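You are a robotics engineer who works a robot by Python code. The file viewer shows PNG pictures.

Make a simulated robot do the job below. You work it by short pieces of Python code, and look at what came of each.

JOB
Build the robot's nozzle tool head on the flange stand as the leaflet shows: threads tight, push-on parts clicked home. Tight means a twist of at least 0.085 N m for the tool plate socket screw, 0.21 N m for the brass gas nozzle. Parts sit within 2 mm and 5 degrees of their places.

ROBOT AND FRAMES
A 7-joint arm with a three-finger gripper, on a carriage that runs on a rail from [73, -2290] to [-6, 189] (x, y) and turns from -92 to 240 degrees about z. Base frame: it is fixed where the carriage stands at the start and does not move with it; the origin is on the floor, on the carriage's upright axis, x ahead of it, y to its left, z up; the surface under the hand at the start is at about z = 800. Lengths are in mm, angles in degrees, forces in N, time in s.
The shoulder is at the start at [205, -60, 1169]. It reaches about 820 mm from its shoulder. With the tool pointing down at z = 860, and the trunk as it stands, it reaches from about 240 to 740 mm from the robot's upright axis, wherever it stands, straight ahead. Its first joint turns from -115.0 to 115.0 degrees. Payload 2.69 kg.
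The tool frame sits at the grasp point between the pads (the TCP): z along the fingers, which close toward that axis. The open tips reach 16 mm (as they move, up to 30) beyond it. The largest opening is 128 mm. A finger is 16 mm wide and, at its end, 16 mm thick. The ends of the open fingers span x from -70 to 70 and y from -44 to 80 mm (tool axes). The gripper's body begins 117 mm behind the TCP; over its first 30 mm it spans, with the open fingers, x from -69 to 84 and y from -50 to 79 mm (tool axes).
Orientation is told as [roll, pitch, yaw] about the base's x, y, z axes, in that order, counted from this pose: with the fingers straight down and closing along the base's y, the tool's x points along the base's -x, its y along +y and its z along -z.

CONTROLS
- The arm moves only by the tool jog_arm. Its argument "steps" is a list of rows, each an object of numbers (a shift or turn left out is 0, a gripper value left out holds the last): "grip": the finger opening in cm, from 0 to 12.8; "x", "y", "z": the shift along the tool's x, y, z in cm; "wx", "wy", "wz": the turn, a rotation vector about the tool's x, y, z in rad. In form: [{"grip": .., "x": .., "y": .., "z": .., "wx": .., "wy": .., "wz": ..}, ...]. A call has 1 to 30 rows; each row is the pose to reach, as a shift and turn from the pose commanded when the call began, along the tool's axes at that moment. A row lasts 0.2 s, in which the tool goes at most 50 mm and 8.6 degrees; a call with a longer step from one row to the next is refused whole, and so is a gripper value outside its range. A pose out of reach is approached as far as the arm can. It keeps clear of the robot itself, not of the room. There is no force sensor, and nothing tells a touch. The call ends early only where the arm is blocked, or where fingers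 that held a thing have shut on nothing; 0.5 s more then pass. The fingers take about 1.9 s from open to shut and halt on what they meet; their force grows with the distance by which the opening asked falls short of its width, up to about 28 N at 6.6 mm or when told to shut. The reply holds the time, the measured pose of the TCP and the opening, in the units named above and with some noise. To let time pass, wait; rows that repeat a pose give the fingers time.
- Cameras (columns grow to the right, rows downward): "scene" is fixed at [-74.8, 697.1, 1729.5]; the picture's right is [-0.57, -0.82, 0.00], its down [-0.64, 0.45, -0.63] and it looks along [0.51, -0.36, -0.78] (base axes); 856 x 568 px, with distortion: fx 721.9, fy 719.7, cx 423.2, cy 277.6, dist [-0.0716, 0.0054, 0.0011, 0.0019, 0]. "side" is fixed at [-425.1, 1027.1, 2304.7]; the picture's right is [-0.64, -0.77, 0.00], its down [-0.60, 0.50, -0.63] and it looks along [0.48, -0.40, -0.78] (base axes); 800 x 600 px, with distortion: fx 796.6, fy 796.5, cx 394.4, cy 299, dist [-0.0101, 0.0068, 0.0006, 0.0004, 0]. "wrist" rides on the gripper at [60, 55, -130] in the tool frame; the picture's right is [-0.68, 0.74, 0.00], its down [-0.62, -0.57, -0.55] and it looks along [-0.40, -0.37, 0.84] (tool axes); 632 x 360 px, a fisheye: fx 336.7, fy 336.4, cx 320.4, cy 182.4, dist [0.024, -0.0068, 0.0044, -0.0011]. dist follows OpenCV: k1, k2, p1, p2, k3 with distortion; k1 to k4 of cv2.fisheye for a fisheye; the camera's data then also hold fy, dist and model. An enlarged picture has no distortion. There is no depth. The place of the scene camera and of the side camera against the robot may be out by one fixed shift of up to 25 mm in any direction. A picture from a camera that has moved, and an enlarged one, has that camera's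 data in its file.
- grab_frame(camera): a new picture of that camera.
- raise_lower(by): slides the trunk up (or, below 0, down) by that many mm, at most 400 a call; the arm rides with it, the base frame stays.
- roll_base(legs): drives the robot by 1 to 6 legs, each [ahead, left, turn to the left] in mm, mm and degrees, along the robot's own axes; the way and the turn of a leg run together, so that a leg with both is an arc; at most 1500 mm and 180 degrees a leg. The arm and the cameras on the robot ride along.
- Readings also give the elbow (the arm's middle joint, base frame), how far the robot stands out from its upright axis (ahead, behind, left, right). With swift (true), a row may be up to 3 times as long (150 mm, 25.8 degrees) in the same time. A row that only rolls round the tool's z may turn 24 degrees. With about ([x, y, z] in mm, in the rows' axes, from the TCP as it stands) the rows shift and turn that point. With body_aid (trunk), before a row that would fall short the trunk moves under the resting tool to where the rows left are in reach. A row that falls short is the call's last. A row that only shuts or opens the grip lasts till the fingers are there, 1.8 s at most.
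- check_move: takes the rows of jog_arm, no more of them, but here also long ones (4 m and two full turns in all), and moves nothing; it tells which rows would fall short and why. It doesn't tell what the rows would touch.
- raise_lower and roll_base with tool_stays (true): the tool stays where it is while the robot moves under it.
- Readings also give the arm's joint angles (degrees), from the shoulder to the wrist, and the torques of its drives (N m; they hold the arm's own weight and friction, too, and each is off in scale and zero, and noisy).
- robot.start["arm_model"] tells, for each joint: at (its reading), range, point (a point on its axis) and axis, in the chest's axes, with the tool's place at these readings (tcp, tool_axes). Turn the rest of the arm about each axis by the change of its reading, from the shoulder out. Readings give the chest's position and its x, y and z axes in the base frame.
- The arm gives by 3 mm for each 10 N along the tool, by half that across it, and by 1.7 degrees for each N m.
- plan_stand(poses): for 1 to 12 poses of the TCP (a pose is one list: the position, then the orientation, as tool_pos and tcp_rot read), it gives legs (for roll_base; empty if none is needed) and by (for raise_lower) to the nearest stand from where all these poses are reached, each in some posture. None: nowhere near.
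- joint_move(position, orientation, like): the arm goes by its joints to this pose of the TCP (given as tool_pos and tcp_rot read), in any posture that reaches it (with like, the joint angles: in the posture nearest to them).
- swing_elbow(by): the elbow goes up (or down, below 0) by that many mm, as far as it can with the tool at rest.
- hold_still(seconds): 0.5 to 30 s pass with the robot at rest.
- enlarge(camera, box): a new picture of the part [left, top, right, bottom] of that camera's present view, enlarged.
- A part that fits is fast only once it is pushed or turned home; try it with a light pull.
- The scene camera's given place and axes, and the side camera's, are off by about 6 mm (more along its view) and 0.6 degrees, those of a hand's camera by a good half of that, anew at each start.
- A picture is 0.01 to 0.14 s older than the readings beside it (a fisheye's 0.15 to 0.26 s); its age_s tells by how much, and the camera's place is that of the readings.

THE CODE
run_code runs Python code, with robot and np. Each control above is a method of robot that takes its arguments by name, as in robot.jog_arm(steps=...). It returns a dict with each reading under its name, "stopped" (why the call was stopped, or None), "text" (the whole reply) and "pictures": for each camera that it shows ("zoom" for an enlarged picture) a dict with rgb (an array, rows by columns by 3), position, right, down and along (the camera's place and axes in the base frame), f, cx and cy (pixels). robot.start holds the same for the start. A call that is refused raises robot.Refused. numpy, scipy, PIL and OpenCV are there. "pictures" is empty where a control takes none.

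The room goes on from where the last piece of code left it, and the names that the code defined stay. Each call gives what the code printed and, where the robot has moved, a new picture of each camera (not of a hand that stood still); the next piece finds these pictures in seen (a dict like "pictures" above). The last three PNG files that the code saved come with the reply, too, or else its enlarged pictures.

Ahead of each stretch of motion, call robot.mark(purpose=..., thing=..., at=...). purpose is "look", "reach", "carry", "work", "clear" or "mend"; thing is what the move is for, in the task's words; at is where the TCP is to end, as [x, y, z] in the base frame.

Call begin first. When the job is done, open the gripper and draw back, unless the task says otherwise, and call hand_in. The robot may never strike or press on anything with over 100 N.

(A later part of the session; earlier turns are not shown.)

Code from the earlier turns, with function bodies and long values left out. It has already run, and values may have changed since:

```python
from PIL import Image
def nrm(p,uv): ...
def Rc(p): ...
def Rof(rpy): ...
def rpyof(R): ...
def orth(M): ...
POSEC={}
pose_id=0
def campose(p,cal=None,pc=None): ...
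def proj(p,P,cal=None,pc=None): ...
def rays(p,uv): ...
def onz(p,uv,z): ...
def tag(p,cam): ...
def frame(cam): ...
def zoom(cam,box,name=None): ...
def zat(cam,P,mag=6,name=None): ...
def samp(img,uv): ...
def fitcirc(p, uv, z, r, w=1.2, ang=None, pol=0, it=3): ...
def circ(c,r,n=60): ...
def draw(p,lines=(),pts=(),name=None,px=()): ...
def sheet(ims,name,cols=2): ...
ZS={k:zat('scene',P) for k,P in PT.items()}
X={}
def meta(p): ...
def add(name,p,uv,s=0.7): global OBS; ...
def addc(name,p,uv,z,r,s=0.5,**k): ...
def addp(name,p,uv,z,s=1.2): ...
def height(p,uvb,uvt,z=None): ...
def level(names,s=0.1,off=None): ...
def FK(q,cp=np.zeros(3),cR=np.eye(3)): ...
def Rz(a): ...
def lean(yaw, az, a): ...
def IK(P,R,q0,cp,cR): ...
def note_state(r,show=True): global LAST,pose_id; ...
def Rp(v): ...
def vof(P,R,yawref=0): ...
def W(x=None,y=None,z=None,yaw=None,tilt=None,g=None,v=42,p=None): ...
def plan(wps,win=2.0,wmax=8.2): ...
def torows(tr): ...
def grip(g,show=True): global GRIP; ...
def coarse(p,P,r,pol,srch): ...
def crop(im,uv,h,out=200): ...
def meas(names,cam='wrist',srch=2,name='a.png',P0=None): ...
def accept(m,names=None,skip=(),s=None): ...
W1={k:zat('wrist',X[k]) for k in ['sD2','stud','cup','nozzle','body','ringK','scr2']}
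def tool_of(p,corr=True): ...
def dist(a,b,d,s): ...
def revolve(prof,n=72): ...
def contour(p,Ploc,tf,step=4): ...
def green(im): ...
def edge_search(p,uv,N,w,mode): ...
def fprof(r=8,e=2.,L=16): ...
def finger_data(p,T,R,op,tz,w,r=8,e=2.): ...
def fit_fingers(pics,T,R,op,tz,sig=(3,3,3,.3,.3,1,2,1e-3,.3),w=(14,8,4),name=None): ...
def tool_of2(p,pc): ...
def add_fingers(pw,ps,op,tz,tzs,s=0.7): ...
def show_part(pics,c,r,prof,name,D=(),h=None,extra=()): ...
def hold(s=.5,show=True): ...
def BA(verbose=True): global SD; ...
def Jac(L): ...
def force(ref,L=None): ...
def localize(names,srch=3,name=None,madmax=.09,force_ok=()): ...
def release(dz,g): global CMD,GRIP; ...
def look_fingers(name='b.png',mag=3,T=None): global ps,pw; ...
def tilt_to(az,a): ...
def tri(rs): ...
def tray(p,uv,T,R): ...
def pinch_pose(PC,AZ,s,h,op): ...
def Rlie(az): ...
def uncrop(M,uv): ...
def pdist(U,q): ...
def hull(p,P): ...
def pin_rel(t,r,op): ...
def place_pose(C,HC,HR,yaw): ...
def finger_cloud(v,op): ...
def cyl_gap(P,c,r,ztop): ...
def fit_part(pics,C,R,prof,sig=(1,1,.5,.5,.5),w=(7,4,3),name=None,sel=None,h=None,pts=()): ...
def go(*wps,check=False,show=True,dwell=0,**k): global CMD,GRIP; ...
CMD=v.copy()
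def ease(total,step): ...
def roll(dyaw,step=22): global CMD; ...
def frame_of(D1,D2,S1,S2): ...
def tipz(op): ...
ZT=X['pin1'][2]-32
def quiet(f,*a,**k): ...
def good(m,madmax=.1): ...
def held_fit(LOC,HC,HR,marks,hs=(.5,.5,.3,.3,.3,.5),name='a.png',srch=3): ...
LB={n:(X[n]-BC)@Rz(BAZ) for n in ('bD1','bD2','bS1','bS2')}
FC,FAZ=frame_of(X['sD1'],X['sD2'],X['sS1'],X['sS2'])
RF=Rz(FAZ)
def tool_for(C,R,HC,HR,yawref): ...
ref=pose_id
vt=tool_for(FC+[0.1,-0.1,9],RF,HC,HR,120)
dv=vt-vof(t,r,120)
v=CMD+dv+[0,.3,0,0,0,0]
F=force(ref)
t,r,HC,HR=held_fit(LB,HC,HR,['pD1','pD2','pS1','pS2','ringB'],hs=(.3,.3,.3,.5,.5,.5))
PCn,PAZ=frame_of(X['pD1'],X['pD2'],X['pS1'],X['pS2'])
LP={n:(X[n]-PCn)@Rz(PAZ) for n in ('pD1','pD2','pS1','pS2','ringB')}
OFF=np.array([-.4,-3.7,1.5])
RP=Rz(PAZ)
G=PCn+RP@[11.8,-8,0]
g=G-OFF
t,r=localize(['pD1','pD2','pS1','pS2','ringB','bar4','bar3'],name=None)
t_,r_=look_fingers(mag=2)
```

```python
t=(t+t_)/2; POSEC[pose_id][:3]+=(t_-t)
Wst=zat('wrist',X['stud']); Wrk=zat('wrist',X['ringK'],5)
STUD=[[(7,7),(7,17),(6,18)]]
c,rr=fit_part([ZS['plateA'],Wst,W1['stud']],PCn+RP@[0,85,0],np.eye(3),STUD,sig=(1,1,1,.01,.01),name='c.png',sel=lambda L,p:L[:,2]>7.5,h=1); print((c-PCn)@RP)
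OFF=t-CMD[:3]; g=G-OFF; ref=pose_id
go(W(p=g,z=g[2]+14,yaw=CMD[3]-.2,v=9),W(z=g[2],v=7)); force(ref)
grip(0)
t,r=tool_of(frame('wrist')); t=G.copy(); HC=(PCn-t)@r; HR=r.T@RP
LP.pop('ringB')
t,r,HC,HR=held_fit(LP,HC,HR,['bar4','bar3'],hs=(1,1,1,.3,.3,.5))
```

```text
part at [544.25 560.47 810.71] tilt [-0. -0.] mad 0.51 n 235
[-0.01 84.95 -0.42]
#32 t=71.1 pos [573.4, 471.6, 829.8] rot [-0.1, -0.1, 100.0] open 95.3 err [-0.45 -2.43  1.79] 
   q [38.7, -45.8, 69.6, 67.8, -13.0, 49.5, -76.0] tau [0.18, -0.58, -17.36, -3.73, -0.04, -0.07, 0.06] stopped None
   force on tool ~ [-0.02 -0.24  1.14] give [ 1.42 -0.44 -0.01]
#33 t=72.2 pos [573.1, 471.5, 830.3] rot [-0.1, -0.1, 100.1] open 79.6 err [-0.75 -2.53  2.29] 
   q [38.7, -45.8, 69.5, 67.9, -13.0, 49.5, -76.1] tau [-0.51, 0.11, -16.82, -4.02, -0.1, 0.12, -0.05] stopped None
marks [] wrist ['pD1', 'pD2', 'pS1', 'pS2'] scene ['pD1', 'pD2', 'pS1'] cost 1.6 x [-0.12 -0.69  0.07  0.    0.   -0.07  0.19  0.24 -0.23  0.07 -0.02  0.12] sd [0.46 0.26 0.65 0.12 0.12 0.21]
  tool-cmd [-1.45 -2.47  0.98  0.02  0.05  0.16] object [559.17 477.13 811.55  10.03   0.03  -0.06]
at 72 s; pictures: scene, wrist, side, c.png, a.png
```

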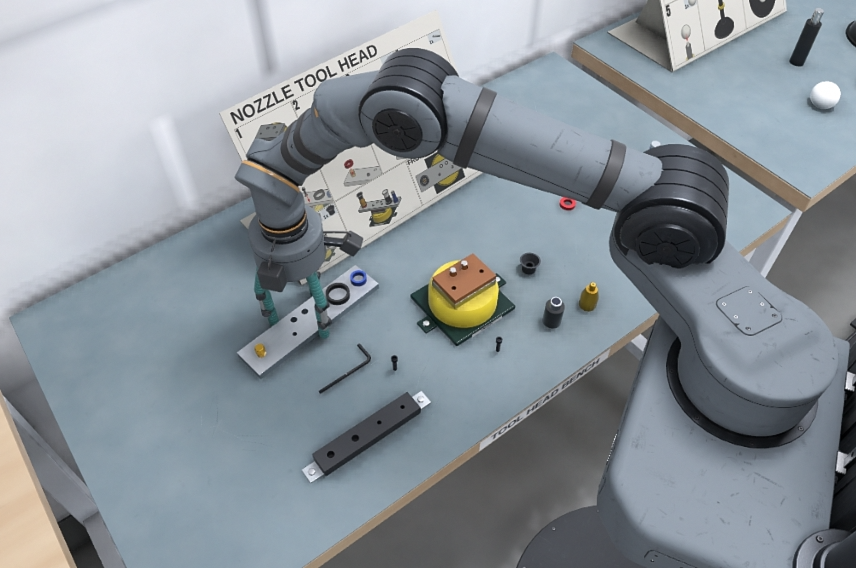

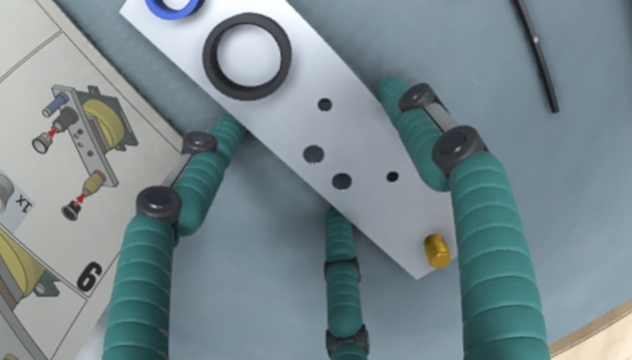

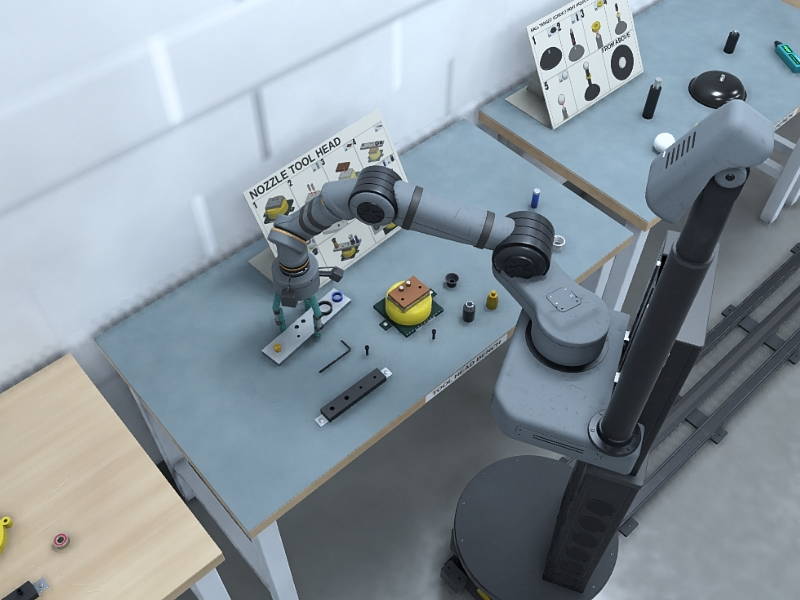

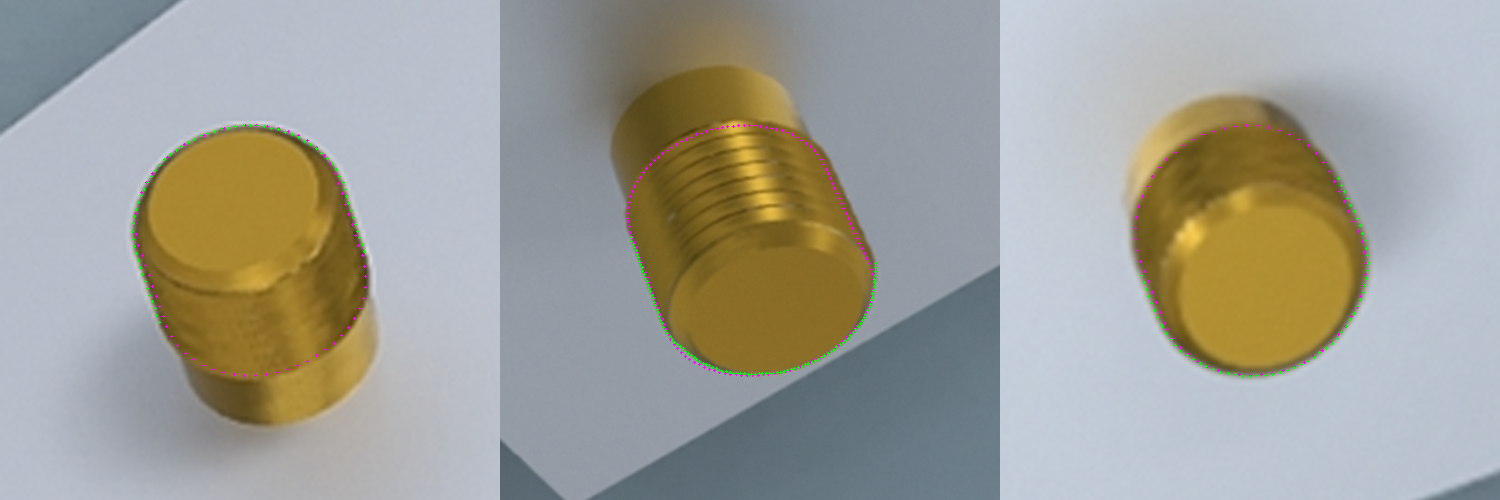

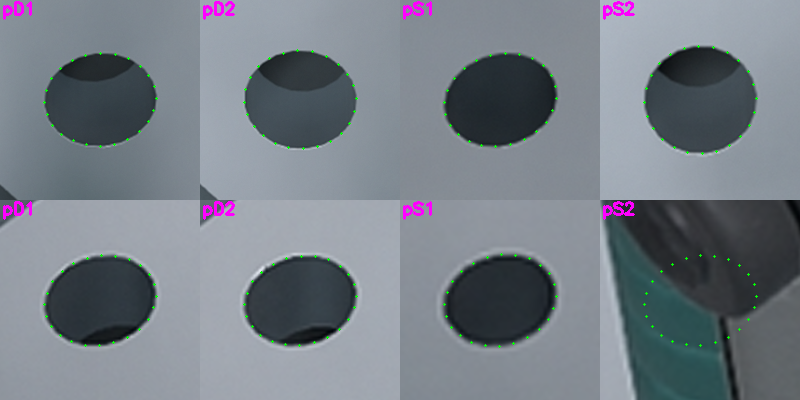

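```python
OFF=np.array([-.6,-3.2,0.3])
v=tool_for(FC+[0,0,20+12+5],RF,HC,HR,100); v[:3]-=OFF; v[4:]-=[-.1,.25]; print(v)
robot.mark(purpose='carry',thing='tool plate',at=tool_for(FC+[0,0,21],RF,HC,HR,100)[:3].tolist())
go(W(z=CMD[2]+14,v=7),W(x=555,y=455,z=935,v=22),W(p=v,z=v[2]+28,yaw=v[3],tilt=v[4:],v=26),W(z=v[2],v=9),dwell=2)
t,r,HC,HR=held_fit(LP,HC,HR,['bar1','bar2','bar3','bar4'],hs=(.3,.3,.5,1,1,.5))
t_,r_=look_fingers(mag=2)
```

```text
[464.74 248.75 912.89  91.74   0.16  -0.34]
#34 t=76.9 pos [464.6, 245.5, 913.6] rot [0.2, -0.1, 91.6] open 79.6 err [-0.14 -3.25  0.71] 
   q [76.4, -71.1, 39.7, 114.7, -7.3, 29.8, -75.0] tau [-0.21, -0.02, -14.2, -3.37, -0.1, 0.07, 0.06] stopped None
marks ['bar1', 'bar2', 'bar3', 'bar4'] wrist ['pD1', 'pD2', 'pS1', 'pS2'] scene ['pD1', 'pD2', 'pS1'] cost 2.5 x [ 0.    0.14  0.91  0.03  0.02 -0.04  0.05 -0.01 -0.07  0.07 -0.02 -0.  ] sd [0.19 0.22 0.3  0.05 0.11 0.04]
  tool-cmd [ 0.25 -3.92 -0.86 -0.11 -0.03  0.55] object [452.61 252.25 894.74   1.62   0.1    0.23]
fingers dx [-0.13 -0.11 -0.02 -0.01 -0.02 -0.35  0.2   0.   -0.4 ] mad px 0.41 49
scene says tool [464.86 244.73 912.01  91.29   0.12   0.19] op 79.0  wrist says [464.99 244.84 912.03]
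at 77 s; pictures: scene, wrist, side, a.png, b.png
```

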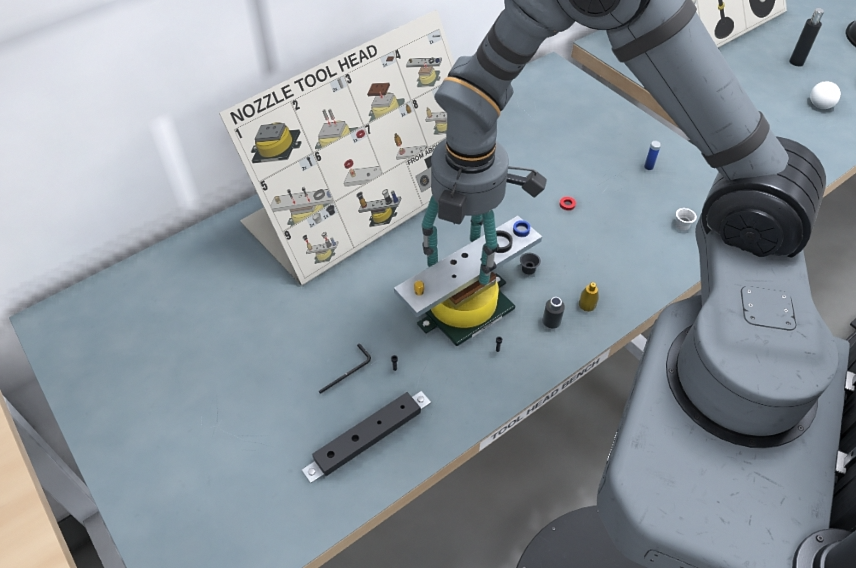

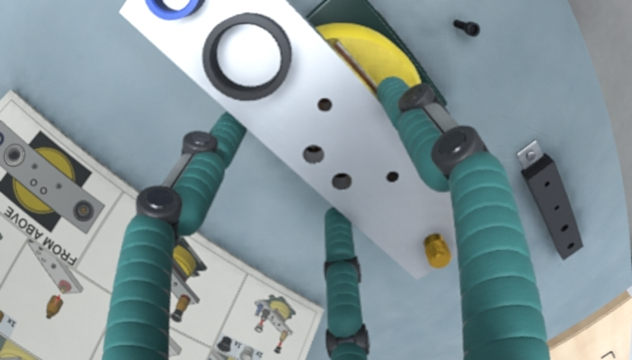

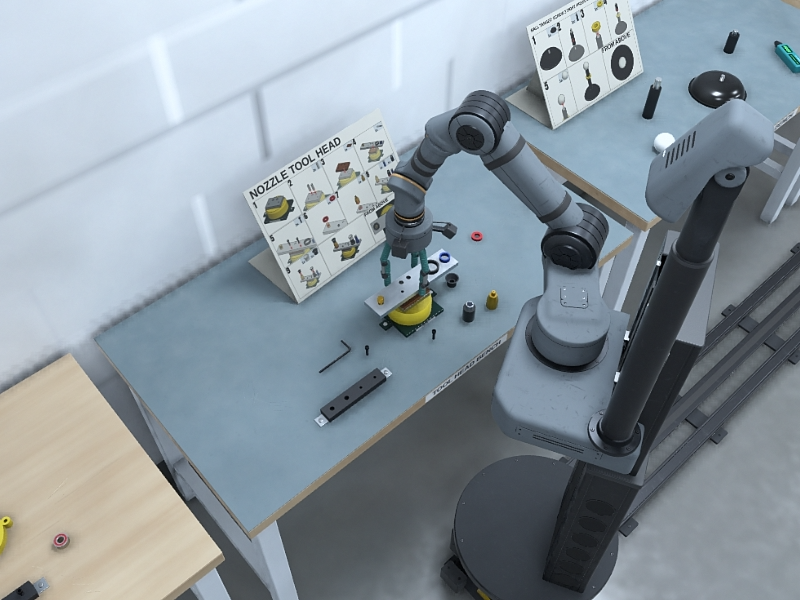

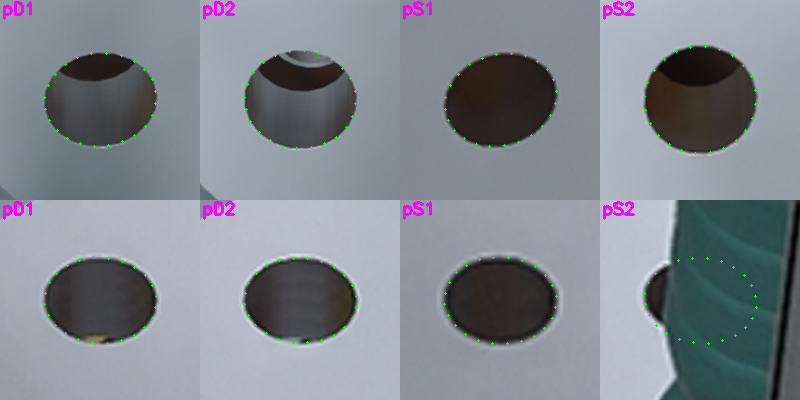

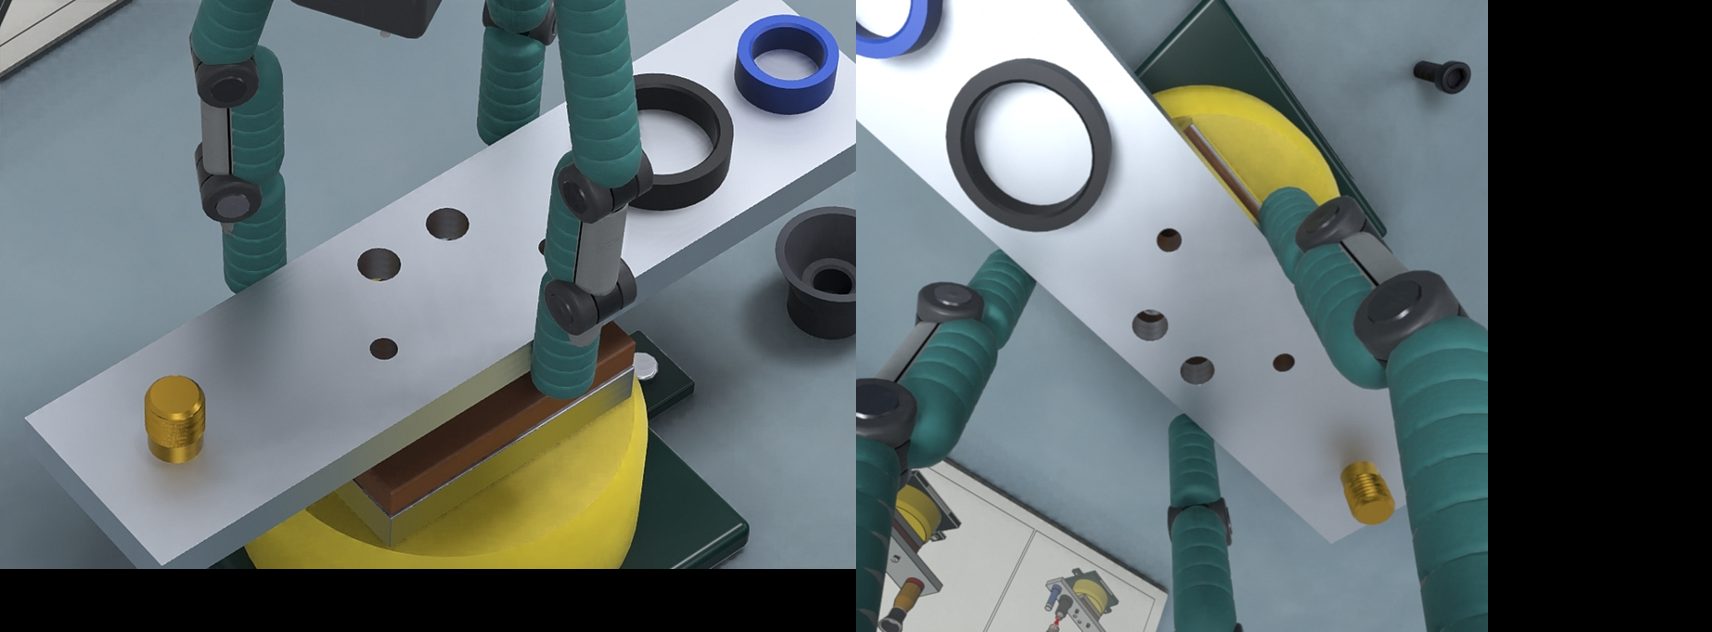

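```python
ref=pose_id
Wsc={n:zat('wrist',X[n]-[0,0,10]) for n in ('scr2',)}
vt=tool_for(FC+[0,-0.1,21.2],RF,HC,HR,100); dv=vt-vof(t,r,100); v=CMD+dv; print(dv)
go(W(p=v,z=CMD[2]-2,yaw=v[3],tilt=v[4:],v=2),W(z=CMD[2]-9,v=3.5)); F=force(ref)
assert F[2]<7
go(W(z=v[2]-2.2,v=4),dwell=1); force(ref)
t,r,HC,HR=held_fit(LP,HC,HR,['bar1','bar2','bar3','bar4'],hs=(.3,.3,.3,.5,.5,.5)); print(FC,FAZ)
```

```text
[ -0.84   0.68 -14.72   0.1   -0.1   -0.23]
#35 t=78.7 pos [464.3, 246.0, 906.5] rot [-0.3, 0.2, 91.8] open 79.6 err [ 0.41 -3.43  2.61] 
   q [76.5, -71.8, 40.8, 115.2, -7.7, 27.6, -72.8] tau [0.08, 0.11, -13.72, -3.28, 0.06, 0.08, -0.01] stopped None
   force on tool ~ [ 0.15 -0.35  1.19] give [ 0.54 -0.18  1.9 ]
#36 t=79.8 pos [464.5, 246.7, 897.3] rot [-0.3, 0.2, 91.7] open 79.6 err [ 0.61 -2.73  1.34] 
   q [76.5, -71.9, 42.0, 115.0, -7.4, 26.4, -72.5] tau [-0.53, 0.07, -13.72, -2.87, 0.03, -0.1, -0.04] stopped None
   force on tool ~ [-0.18 -0.66  3.14] give [0.74 0.52 0.62]
marks ['bar1', 'bar2', 'bar3', 'bar4'] wrist ['pD1', 'pD2', 'pS1', 'pS2'] scene ['pD1', 'pD2', 'pS1'] cost 5.9 x [-0.59 -0.54 -0.5   0.15 -0.01 -0.09 -0.   -0.    0.04 -0.09 -0.01  0.02] sd [0.18 0.19 0.28 0.06 0.11 0.03]
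  tool-cmd [ 0.09 -2.54  2.   -0.27 -0.18  0.28] object [451.76 254.24 880.49   1.54  -0.15  -0.18]
[451.82 252.97 858.75] 1.7243573867008877
at 80 s; pictures: scene, wrist, side, a.png
```

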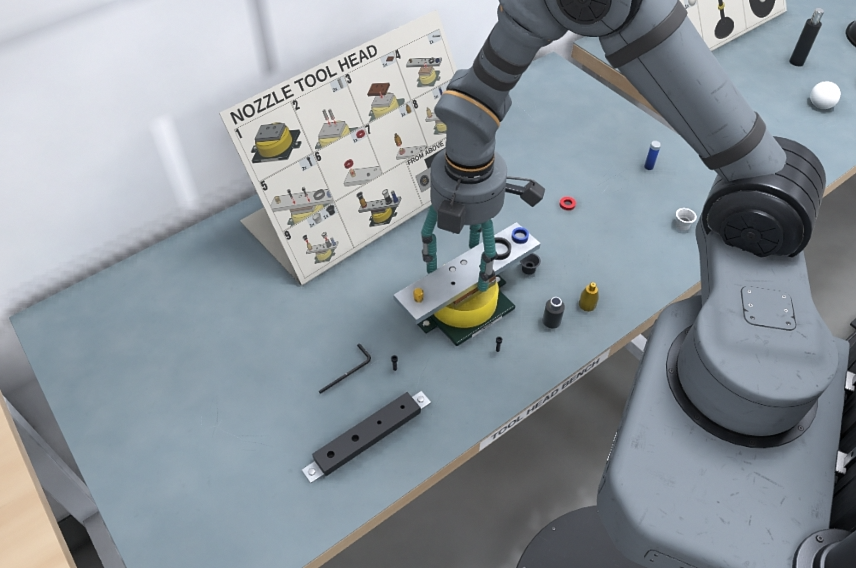

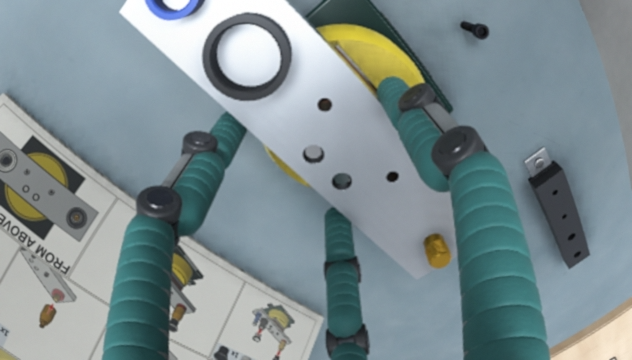

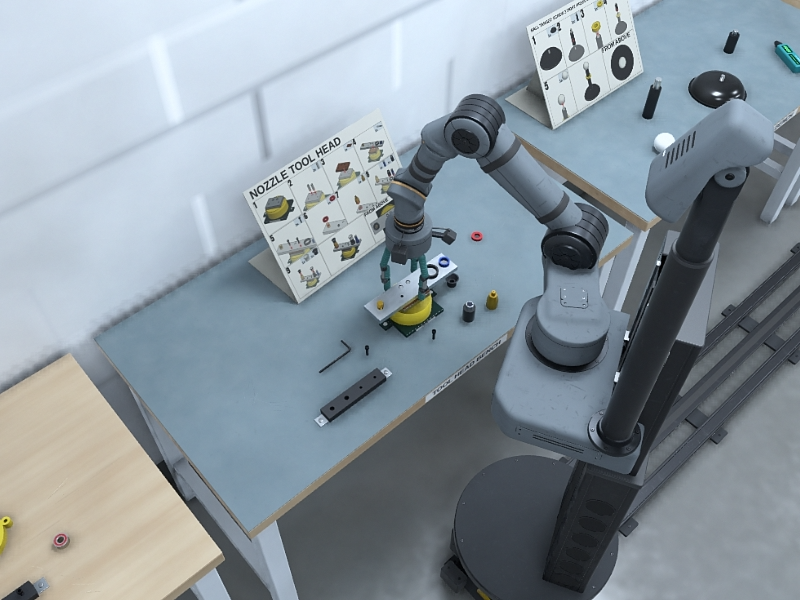

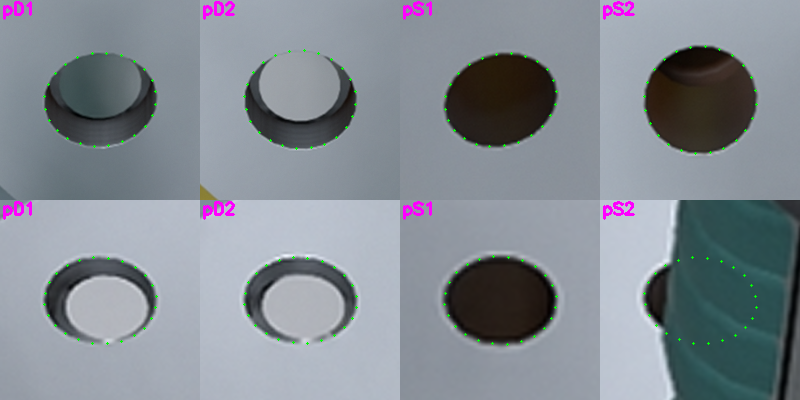

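```python
go(W(y=CMD[1]-1.5,z=CMD[2]+.4,yaw=CMD[3]+.15,v=1.2),W(z=CMD[2]-1.2,v=1.2),win=1,dwell=2); force(ref)
t,r,HC,HR=held_fit(LP,HC,HR,['bar1','bar2','bar3','bar4'],hs=(.3,.3,.3,.5,.5,.5)); print(FC,FAZ)
p=zat('scene',FC+[-28,0,10]); 
def rectl(z): return (np.array([[28,40,0],[-28,40,0],[-28,-40,0]])@RF.T+FC+[0,0,z])
Image.fromarray(crop(draw(p,[rectl(0),rectl(9.3)]),proj(p,FC+[-28,10,5]),170,800)[0]).save('b.png')
```

```text
#37 t=81.1 pos [464.8, 246.5, 898.0] rot [-0.2, -0.1, 92.2] open 79.6 err [ 0.91 -1.43  3.24] 
   q [76.6, -71.5, 42.1, 114.9, -6.7, 26.5, -74.1] tau [0.17, 0.37, -12.71, -2.41, -0.23, 0.01, -0.02] stopped None
   force on tool ~ [-0.38  1.12  5.28] give [1.04 1.82 2.52]
marks ['bar1', 'bar2', 'bar3', 'bar4'] wrist ['pD1', 'pD2', 'pS1', 'pS2'] scene ['pD1', 'pD2', 'pS1'] cost 5.8 x [-0.88 -1.37  0.2   0.05  0.01 -0.04  0.01  0.01 -0.05  0.03  0.04 -0.03] sd [0.18 0.19 0.28 0.05 0.11 0.03]
  tool-cmd [ 0.32 -2.88  2.75  0.1   0.    0.46] object [451.86 252.33 880.15   2.09  -0.    -0.03]
[451.82 252.97 858.75] 1.7243573867008877
at 81 s; pictures: scene, wrist, side, a.png, b.png
```

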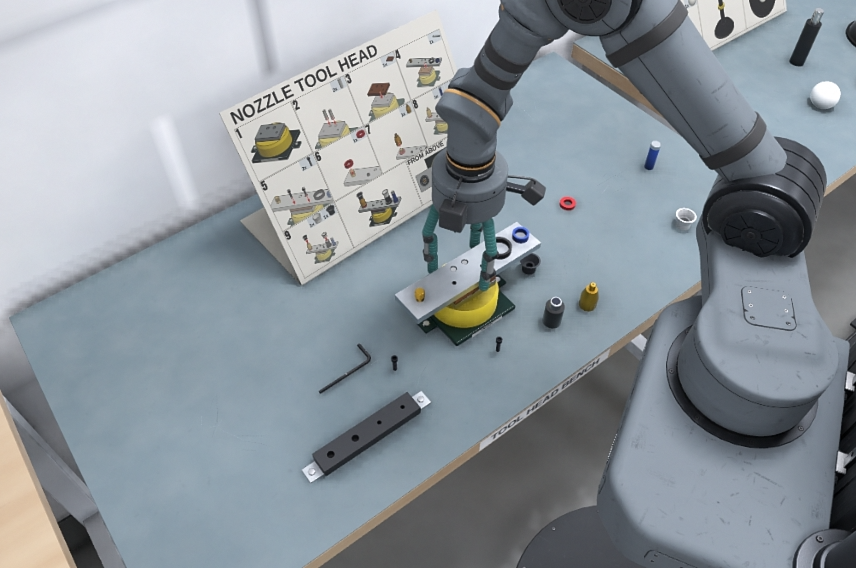

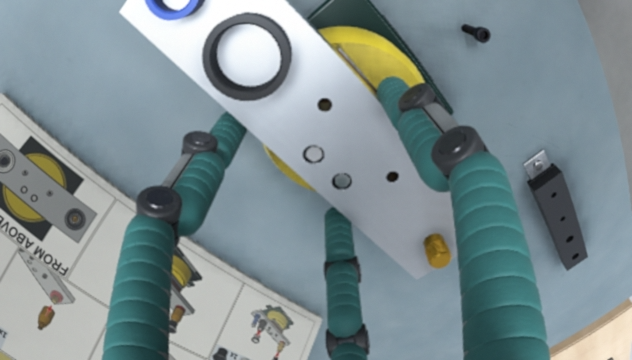

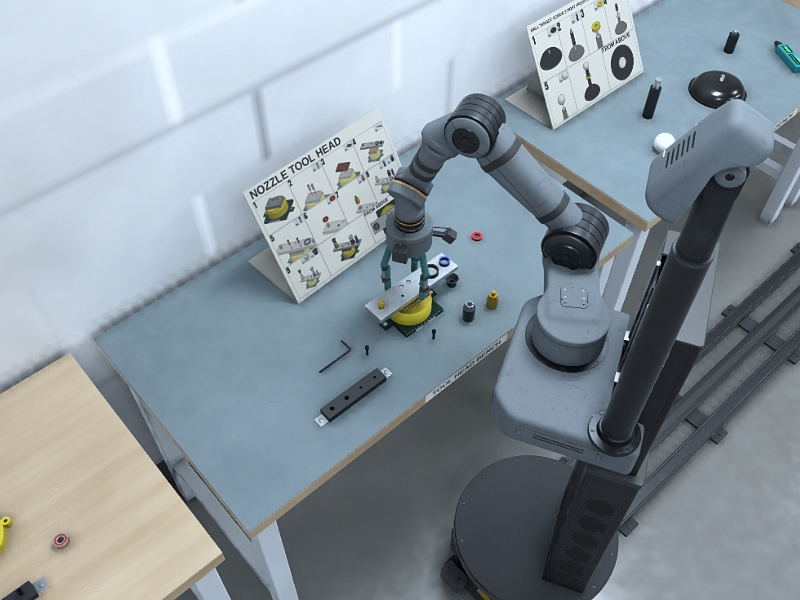

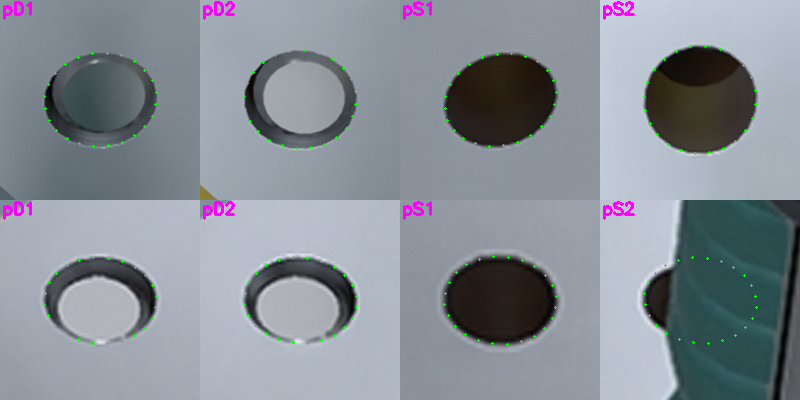

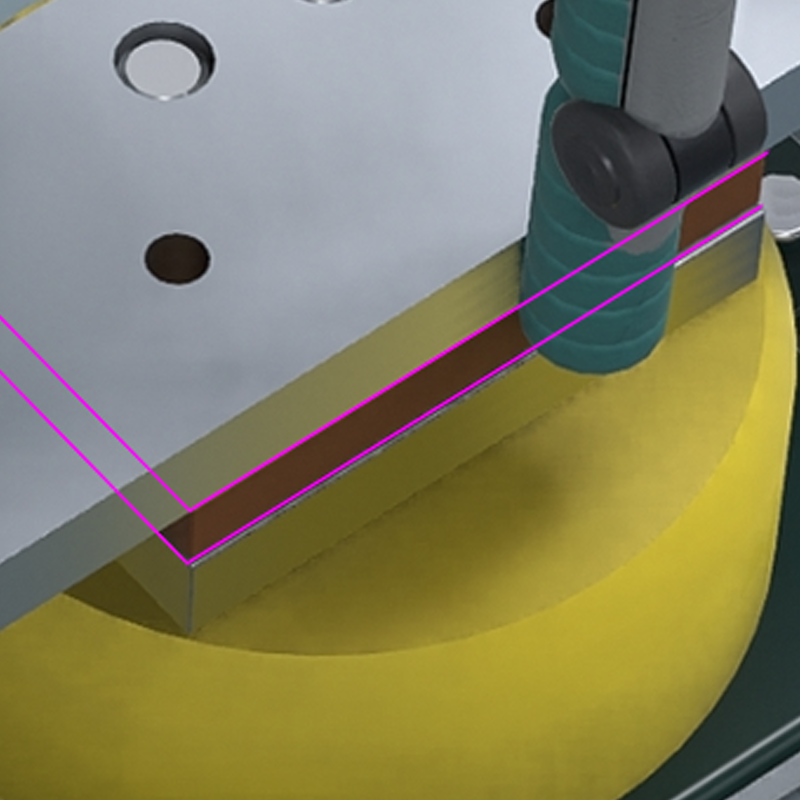

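```python
go(W(y=CMD[1]+.85,yaw=CMD[3]-.2,v=1.2),win=1,dwell=2); force(ref)
t,r,HC,HR=held_fit(LP,HC,HR,['bar1','bar2','bar3','bar4'],hs=(.3,.3,.3,.5,.5,.5)); print(FC,FAZ)
SCR=[[(2.3,0),(3,.8),(3,25)],[(5,25),(5,30.5),(4.5,31)]]
c2,_=fit_part([ZS['screw2'],Wsc['scr2'],W1['scr2']],X['scr2']-[0,0,31],np.eye(3),SCR,sig=(1,1,1,.01,.01),name='b.png')
```

```text
#38 t=82.0 pos [464.1, 246.7, 898.2] rot [-0.2, -0.1, 92.3] open 79.6 err [ 0.21 -2.08  3.44] 
   q [76.5, -71.6, 42.1, 114.9, -6.8, 26.5, -74.0] tau [-0.18, -0.03, -12.48, -2.51, 0.1, 0.02, -0.06] stopped None
   force on tool ~ [ 0.24 -0.72  5.84] give [0.34 1.17 2.72]
marks ['bar1', 'bar2', 'bar3'] wrist ['pD1', 'pD2', 'pS1', 'pS2'] scene ['pD1', 'pD2', 'pS1'] cost 1.9 x [ 0.28  0.31  0.47  0.03  0.01 -0.08 -0.01 -0.01  0.03  0.03 -0.01  0.01] sd [0.2  0.21 0.3  0.07 0.11 0.04]
  tool-cmd [ 0.18 -3.09  2.52  0.38 -0.    0.48] object [451.73 252.97 879.9    2.16   0.    -0.04]
[451.82 252.97 858.75] 1.7243573867008877
part at [349.47 263.99 799.8 ] tilt [0. 0.] mad 0.25 n 399
at 82 s; pictures: scene, wrist, side, a.png, b.png
```

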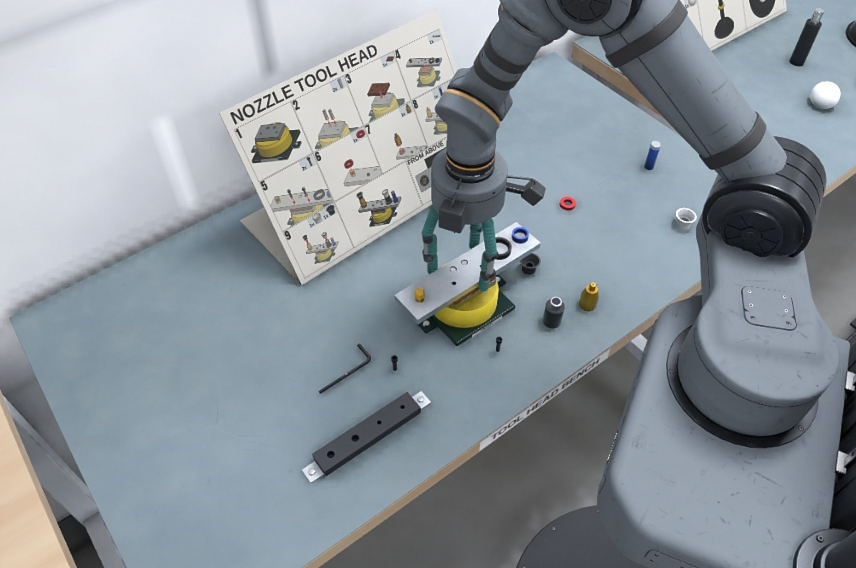

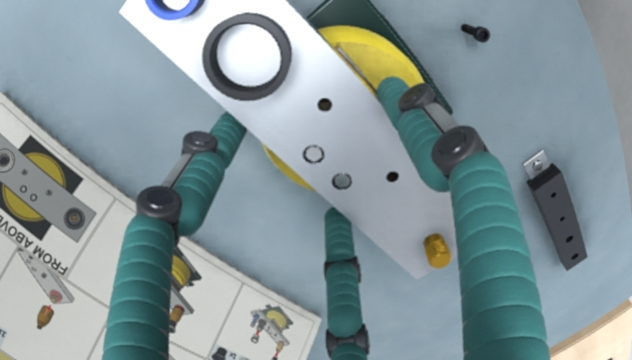

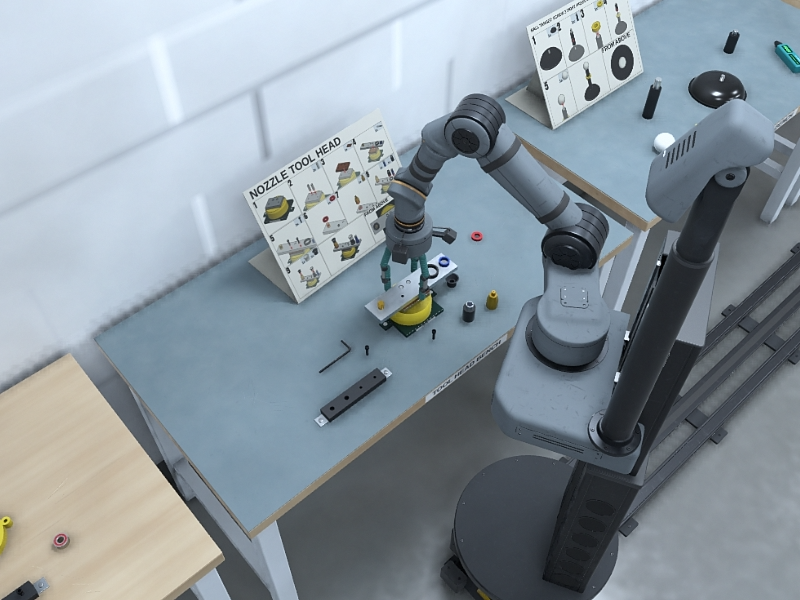

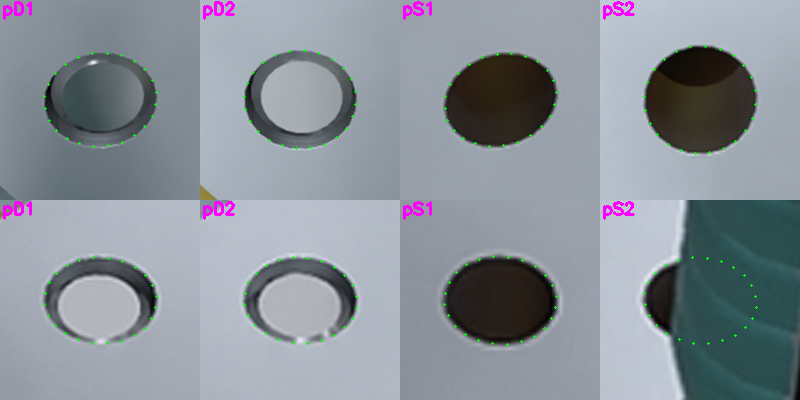

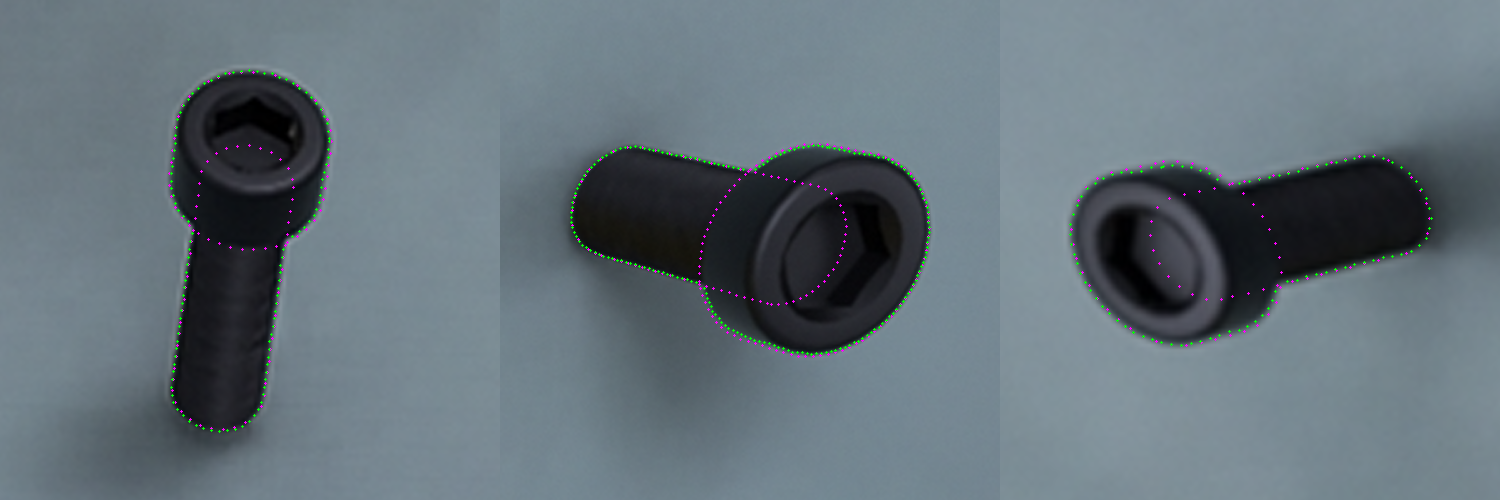

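```python
robot.mark(purpose='clear',thing='tool plate',at=[464,246,950])
release(.4,94)
X['scr2']=c2+[0,0,31]
c1,_=fit_part([ZS['screw1']],np.r_[X['scr1'][:2],799.7],np.eye(3),SCR,sig=(1,1,.01,.01,.01))
OFF=np.array([-.4,-3.2,1.5]); TILT0=np.array([.08,-.3])
G=c1+[0,0,25+1.4+28.05]; g=G-OFF
robot.mark(purpose='reach',thing='socket screw',at=G.tolist())
go(W(z=958,v=18),W(x=420,y=385,z=955,yaw=108,g=40,tilt=TILT0,v=30),W(p=g,z=925,yaw=115,g=24,v=22),W(z=g[2]+20,v=14),dwell=2)
t,r=localize(['bar1','bar2','bar3','bar4'])
t_,r_=look_fingers(None)
pz=zat('wrist',c1+[0,0,15]); ps=zat('scene',c1+[0,0,25])
c,rr=fit_part([ps,pz],c1,np.eye(3),SCR,sig=(1,1,1,.01,.01),name='a.png')
ZP=879.85
m=meas(list(LP),cam='scene',P0={n:np.r_[FC[:2],ZP]+RF@LP[n] for n in LP},name=None); print(G)
```

```text
#39 t=82.9 pos [463.5, 246.2, 897.2] rot [-0.3, 0.1, 91.8] open 93.8 err [-0.39 -2.58  2.04] 
   q [76.5, -71.7, 42.2, 115.0, -7.1, 26.1, -72.8] tau [0.17, -0.17, -12.87, -2.61, -0.08, -0.09, 0.08] stopped None
part at [412.27 408.67 799.7 ] tilt [0. 0.] mad 0.24 n 118
#40 t=86.6 pos [414.6, 408.8, 874.8] rot [-0.3, 0.2, 115.0] open 24.4 err [ 1.93 -3.07  2.15] 
   q [60.5, -80.4, 47.8, 109.5, -7.3, 25.9, -71.1] tau [0.03, -0.21, -13.57, -2.45, -0.02, -0.08, 0.01] stopped None
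localize ['bar1', 'bar2', 'bar3'] corr [ 1.05 -0.38 -0.29 -0.   -0.03 -0.07] cost 2.3 
   tool [414.18 408.87 873.98 114.93  -0.04  -0.31] minus cmd [ 1.52 -3.    1.33 -0.07 -0.12 -0.01]
fingers dx [-0.23  0.37 -0.28  0.01 -0.03  0.01  0.08  0.   -0.37] mad px 0.24 84
scene says tool [413.95 409.23 873.7  114.93  -0.03  -0.34] op 24.5  wrist says [414.18 408.87 873.98]
part at [412.27 408.69 799.74] tilt [-0.  0.] mad 0.25 n 356
pD1 d [ 1.79 -0.54] r 5.41 mad 0.18 | pD2 d [0.01 0.75] r 6.14 mad 0.16 | pS1 d [-0.2   0.05] r 3.42 mad 0.04 | pS2 d [-0.11  0.1 ] r 3.42 mad 0.03 | 
[412.27 408.67 854.15]
at 87 s; pictures: scene, wrist, side, a.png
```

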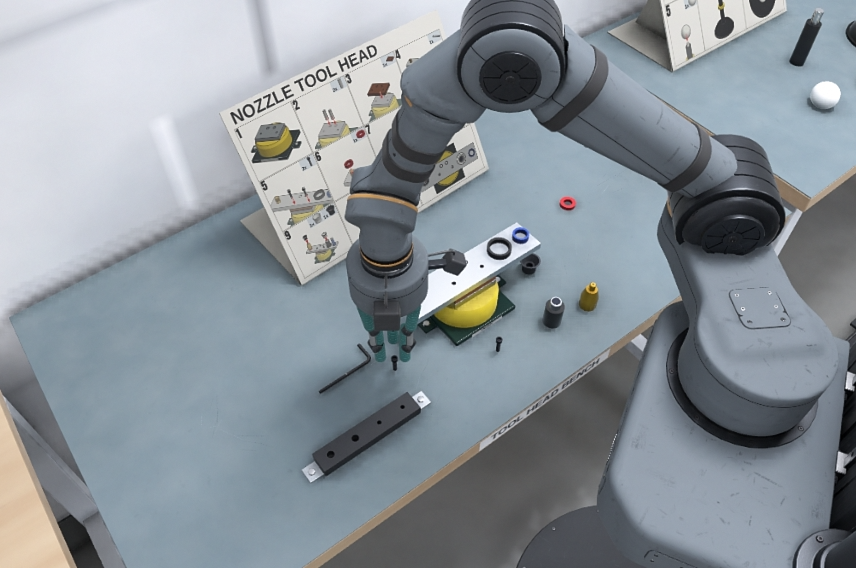

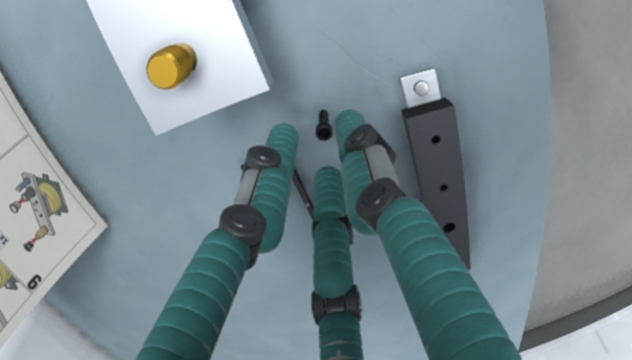

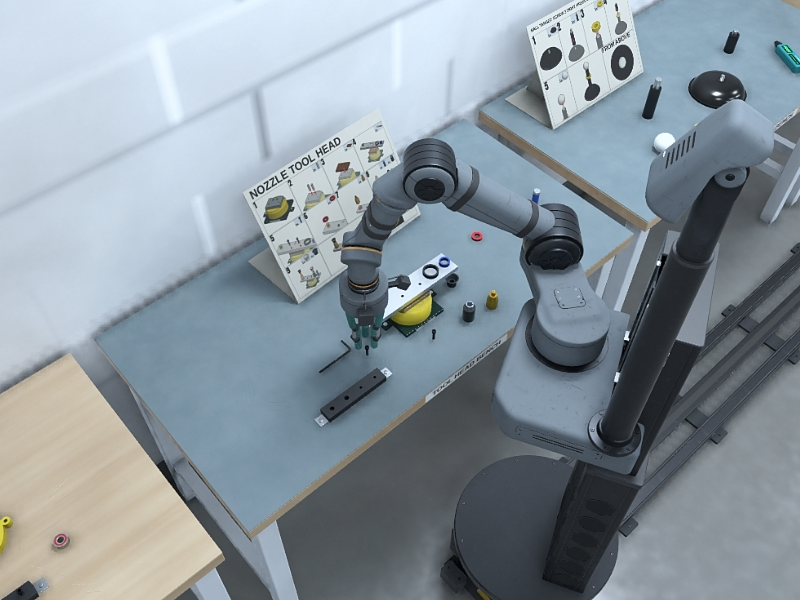

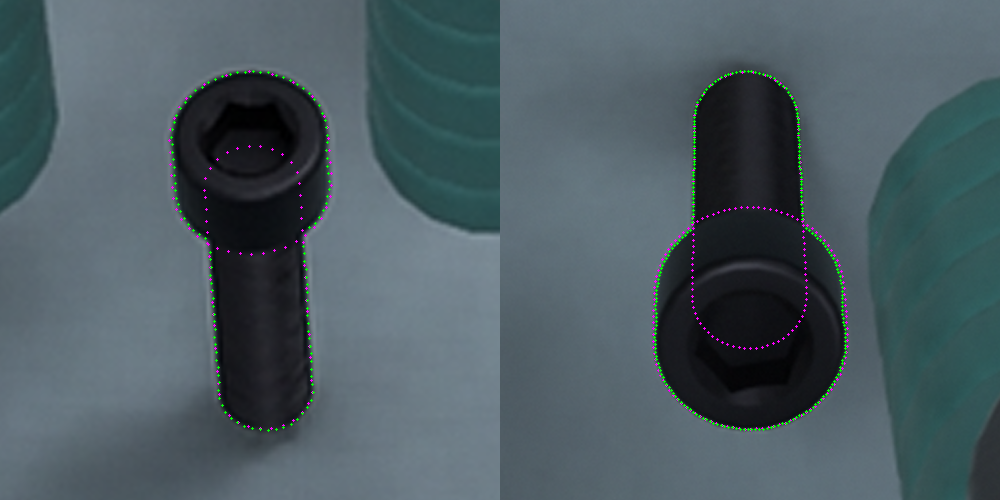

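```python
t=(t+t_)/2; OFF=t-CMD[:3]; g=G-OFF
go(W(p=g,z=g[2]+9,tilt=[.15,-.05],v=7),W(z=g[2],v=5),dwell=2)
t,r=localize(['bar1','bar2','bar3','bar4']); t_,r_=look_fingers(None); e=(t+t_)/2-G; print('error',e)
if np.abs(e[:2]).max()<.7 and abs(e[2])<.6:
    grip(0)
    t,r=localize(['bar1','bar2','bar3','bar4'])
pz=zat('wrist',c1+[0,0,15]); ps=zat('scene',c1+[0,0,25])
c,rr=fit_part([ps,pz],c1,np.eye(3),SCR,sig=(1,1,1,2,2),name='a.png'); print((c-t)@r)
```

```text
#41 t=88.3 pos [410.4, 408.5, 855.0] rot [-0.1, -0.2, 115.0] open 24.4 err [-0.47 -2.99  2.04] 
   q [60.9, -80.7, 50.9, 109.3, -5.1, 22.7, -71.6] tau [-0.07, -0.06, -13.77, -2.27, -0.05, -0.03, 0.01] stopped None
localize ['bar1', 'bar2', 'bar3'] corr [-0.96  0.08 -0.32 -0.06  0.    0.1 ] cost 2.5 
   tool [411.13 408.13 855.28 115.     0.33   0.06] minus cmd [ 0.27 -3.35  2.32 -0.    0.18  0.11]
fingers dx [-0.19  0.07 -0.14  0.   -0.02 -0.04  0.13  0.   -0.28] mad px 0.15 81
scene says tool [410.94 408.21 855.13 114.96   0.33   0.04] op 24.5  wrist says [411.13 408.13 855.28]
error [-1.23 -0.5   1.05]
part at [412.32 408.68 799.87] tilt [-0.22  0.02] mad 0.26 n 388
[ 0.32 -1.23 55.4 ]
at 88 s; pictures: scene, wrist, side, a.png
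```

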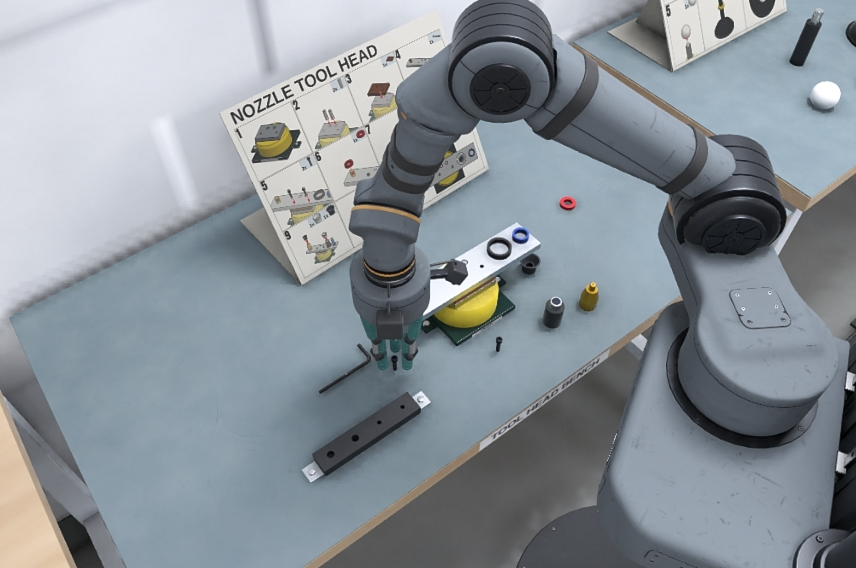

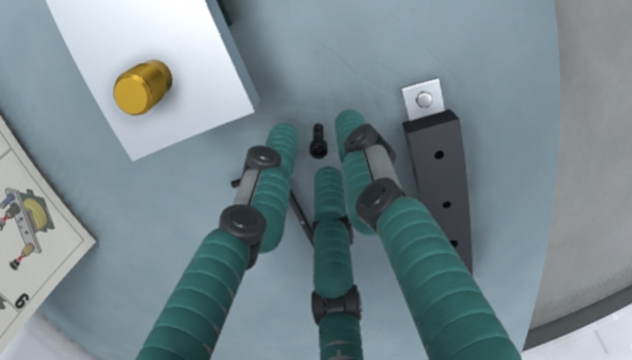

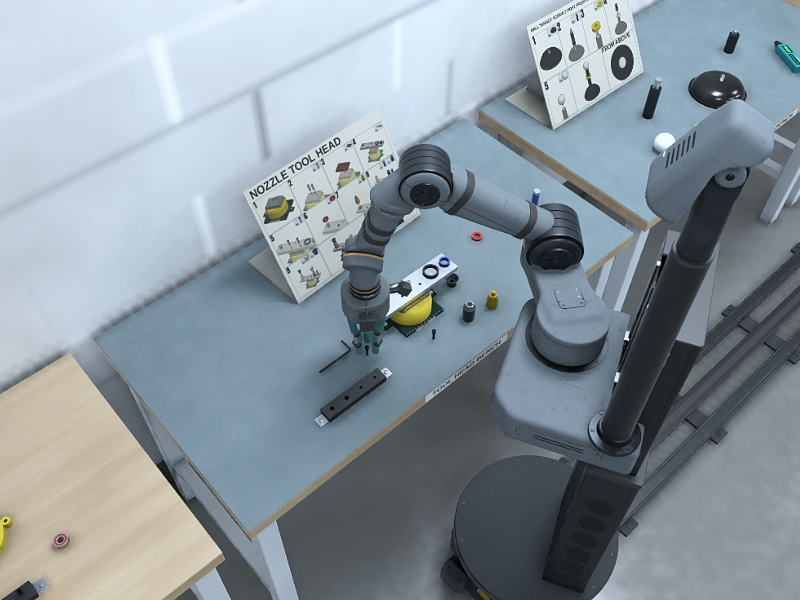

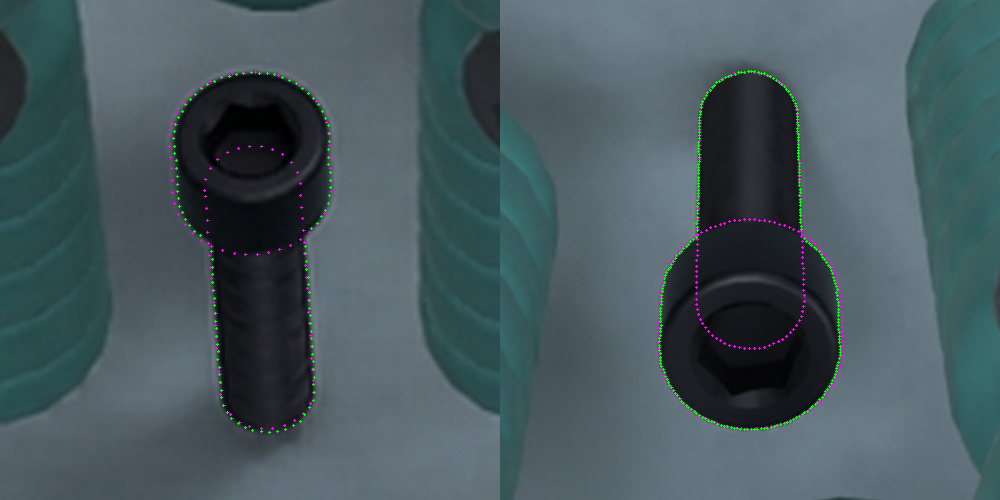

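```python
go(W(x=CMD[0]+1.1,y=CMD[1]+.35,z=CMD[2]-1.1,v=2),win=1,dwell=2)
t,r=localize(['bar1','bar2','bar3','bar4']); t_,r_=look_fingers(None); e=(t+t_)/2+r[:,2]*26-G+[0,0,26]; print('error',e)
if np.abs(e[:2]).max()<.7 and abs(e[2])<.7:
    grip(0)
    t,r=localize(['bar1','bar2','bar3','bar4'])
pz=zat('wrist',c1+[0,0,15]); ps=zat('scene',c1+[0,0,25])
c,rr=fit_part([ps,pz],c1,np.eye(3),SCR,sig=(1,1,1,2,2),name='a.png'); print((c-t)@r)
```

```text
#42 t=89.3 pos [410.5, 408.8, 852.9] rot [-0.1, -0.2, 115.0] open 24.4 err [-1.47 -3.04  1.04] 
   q [60.8, -80.6, 51.2, 109.2, -5.0, 22.5, -71.6] tau [0.03, -0.41, -13.76, -2.09, -0.04, -0.08, 0.02] stopped None
localize ['bar1', 'bar2'] corr [ 1.29 -0.22 -0.55 -0.01 -0.03 -0.05] cost 3.3 
   tool [411.45 408.83 853.34 114.94   0.22   0.03] minus cmd [-0.52 -3.01  1.48 -0.06  0.07  0.08]
fingers dx [-0.05  0.28 -0.14 -0.01 -0.01 -0.03  0.09  0.   -0.28] mad px 0.16 82
scene says tool [411.4  409.11 853.2  114.91   0.21   0.02] op 24.5  wrist says [411.45 408.83 853.34]
error [-0.86  0.4  -0.88]
part at [412.27 408.65 799.9 ] tilt [-0.36 -0.  ] mad 0.26 n 392
[ 0.71 -0.61 53.44]
at 89 s; pictures: scene, wrist, side, a.png
```

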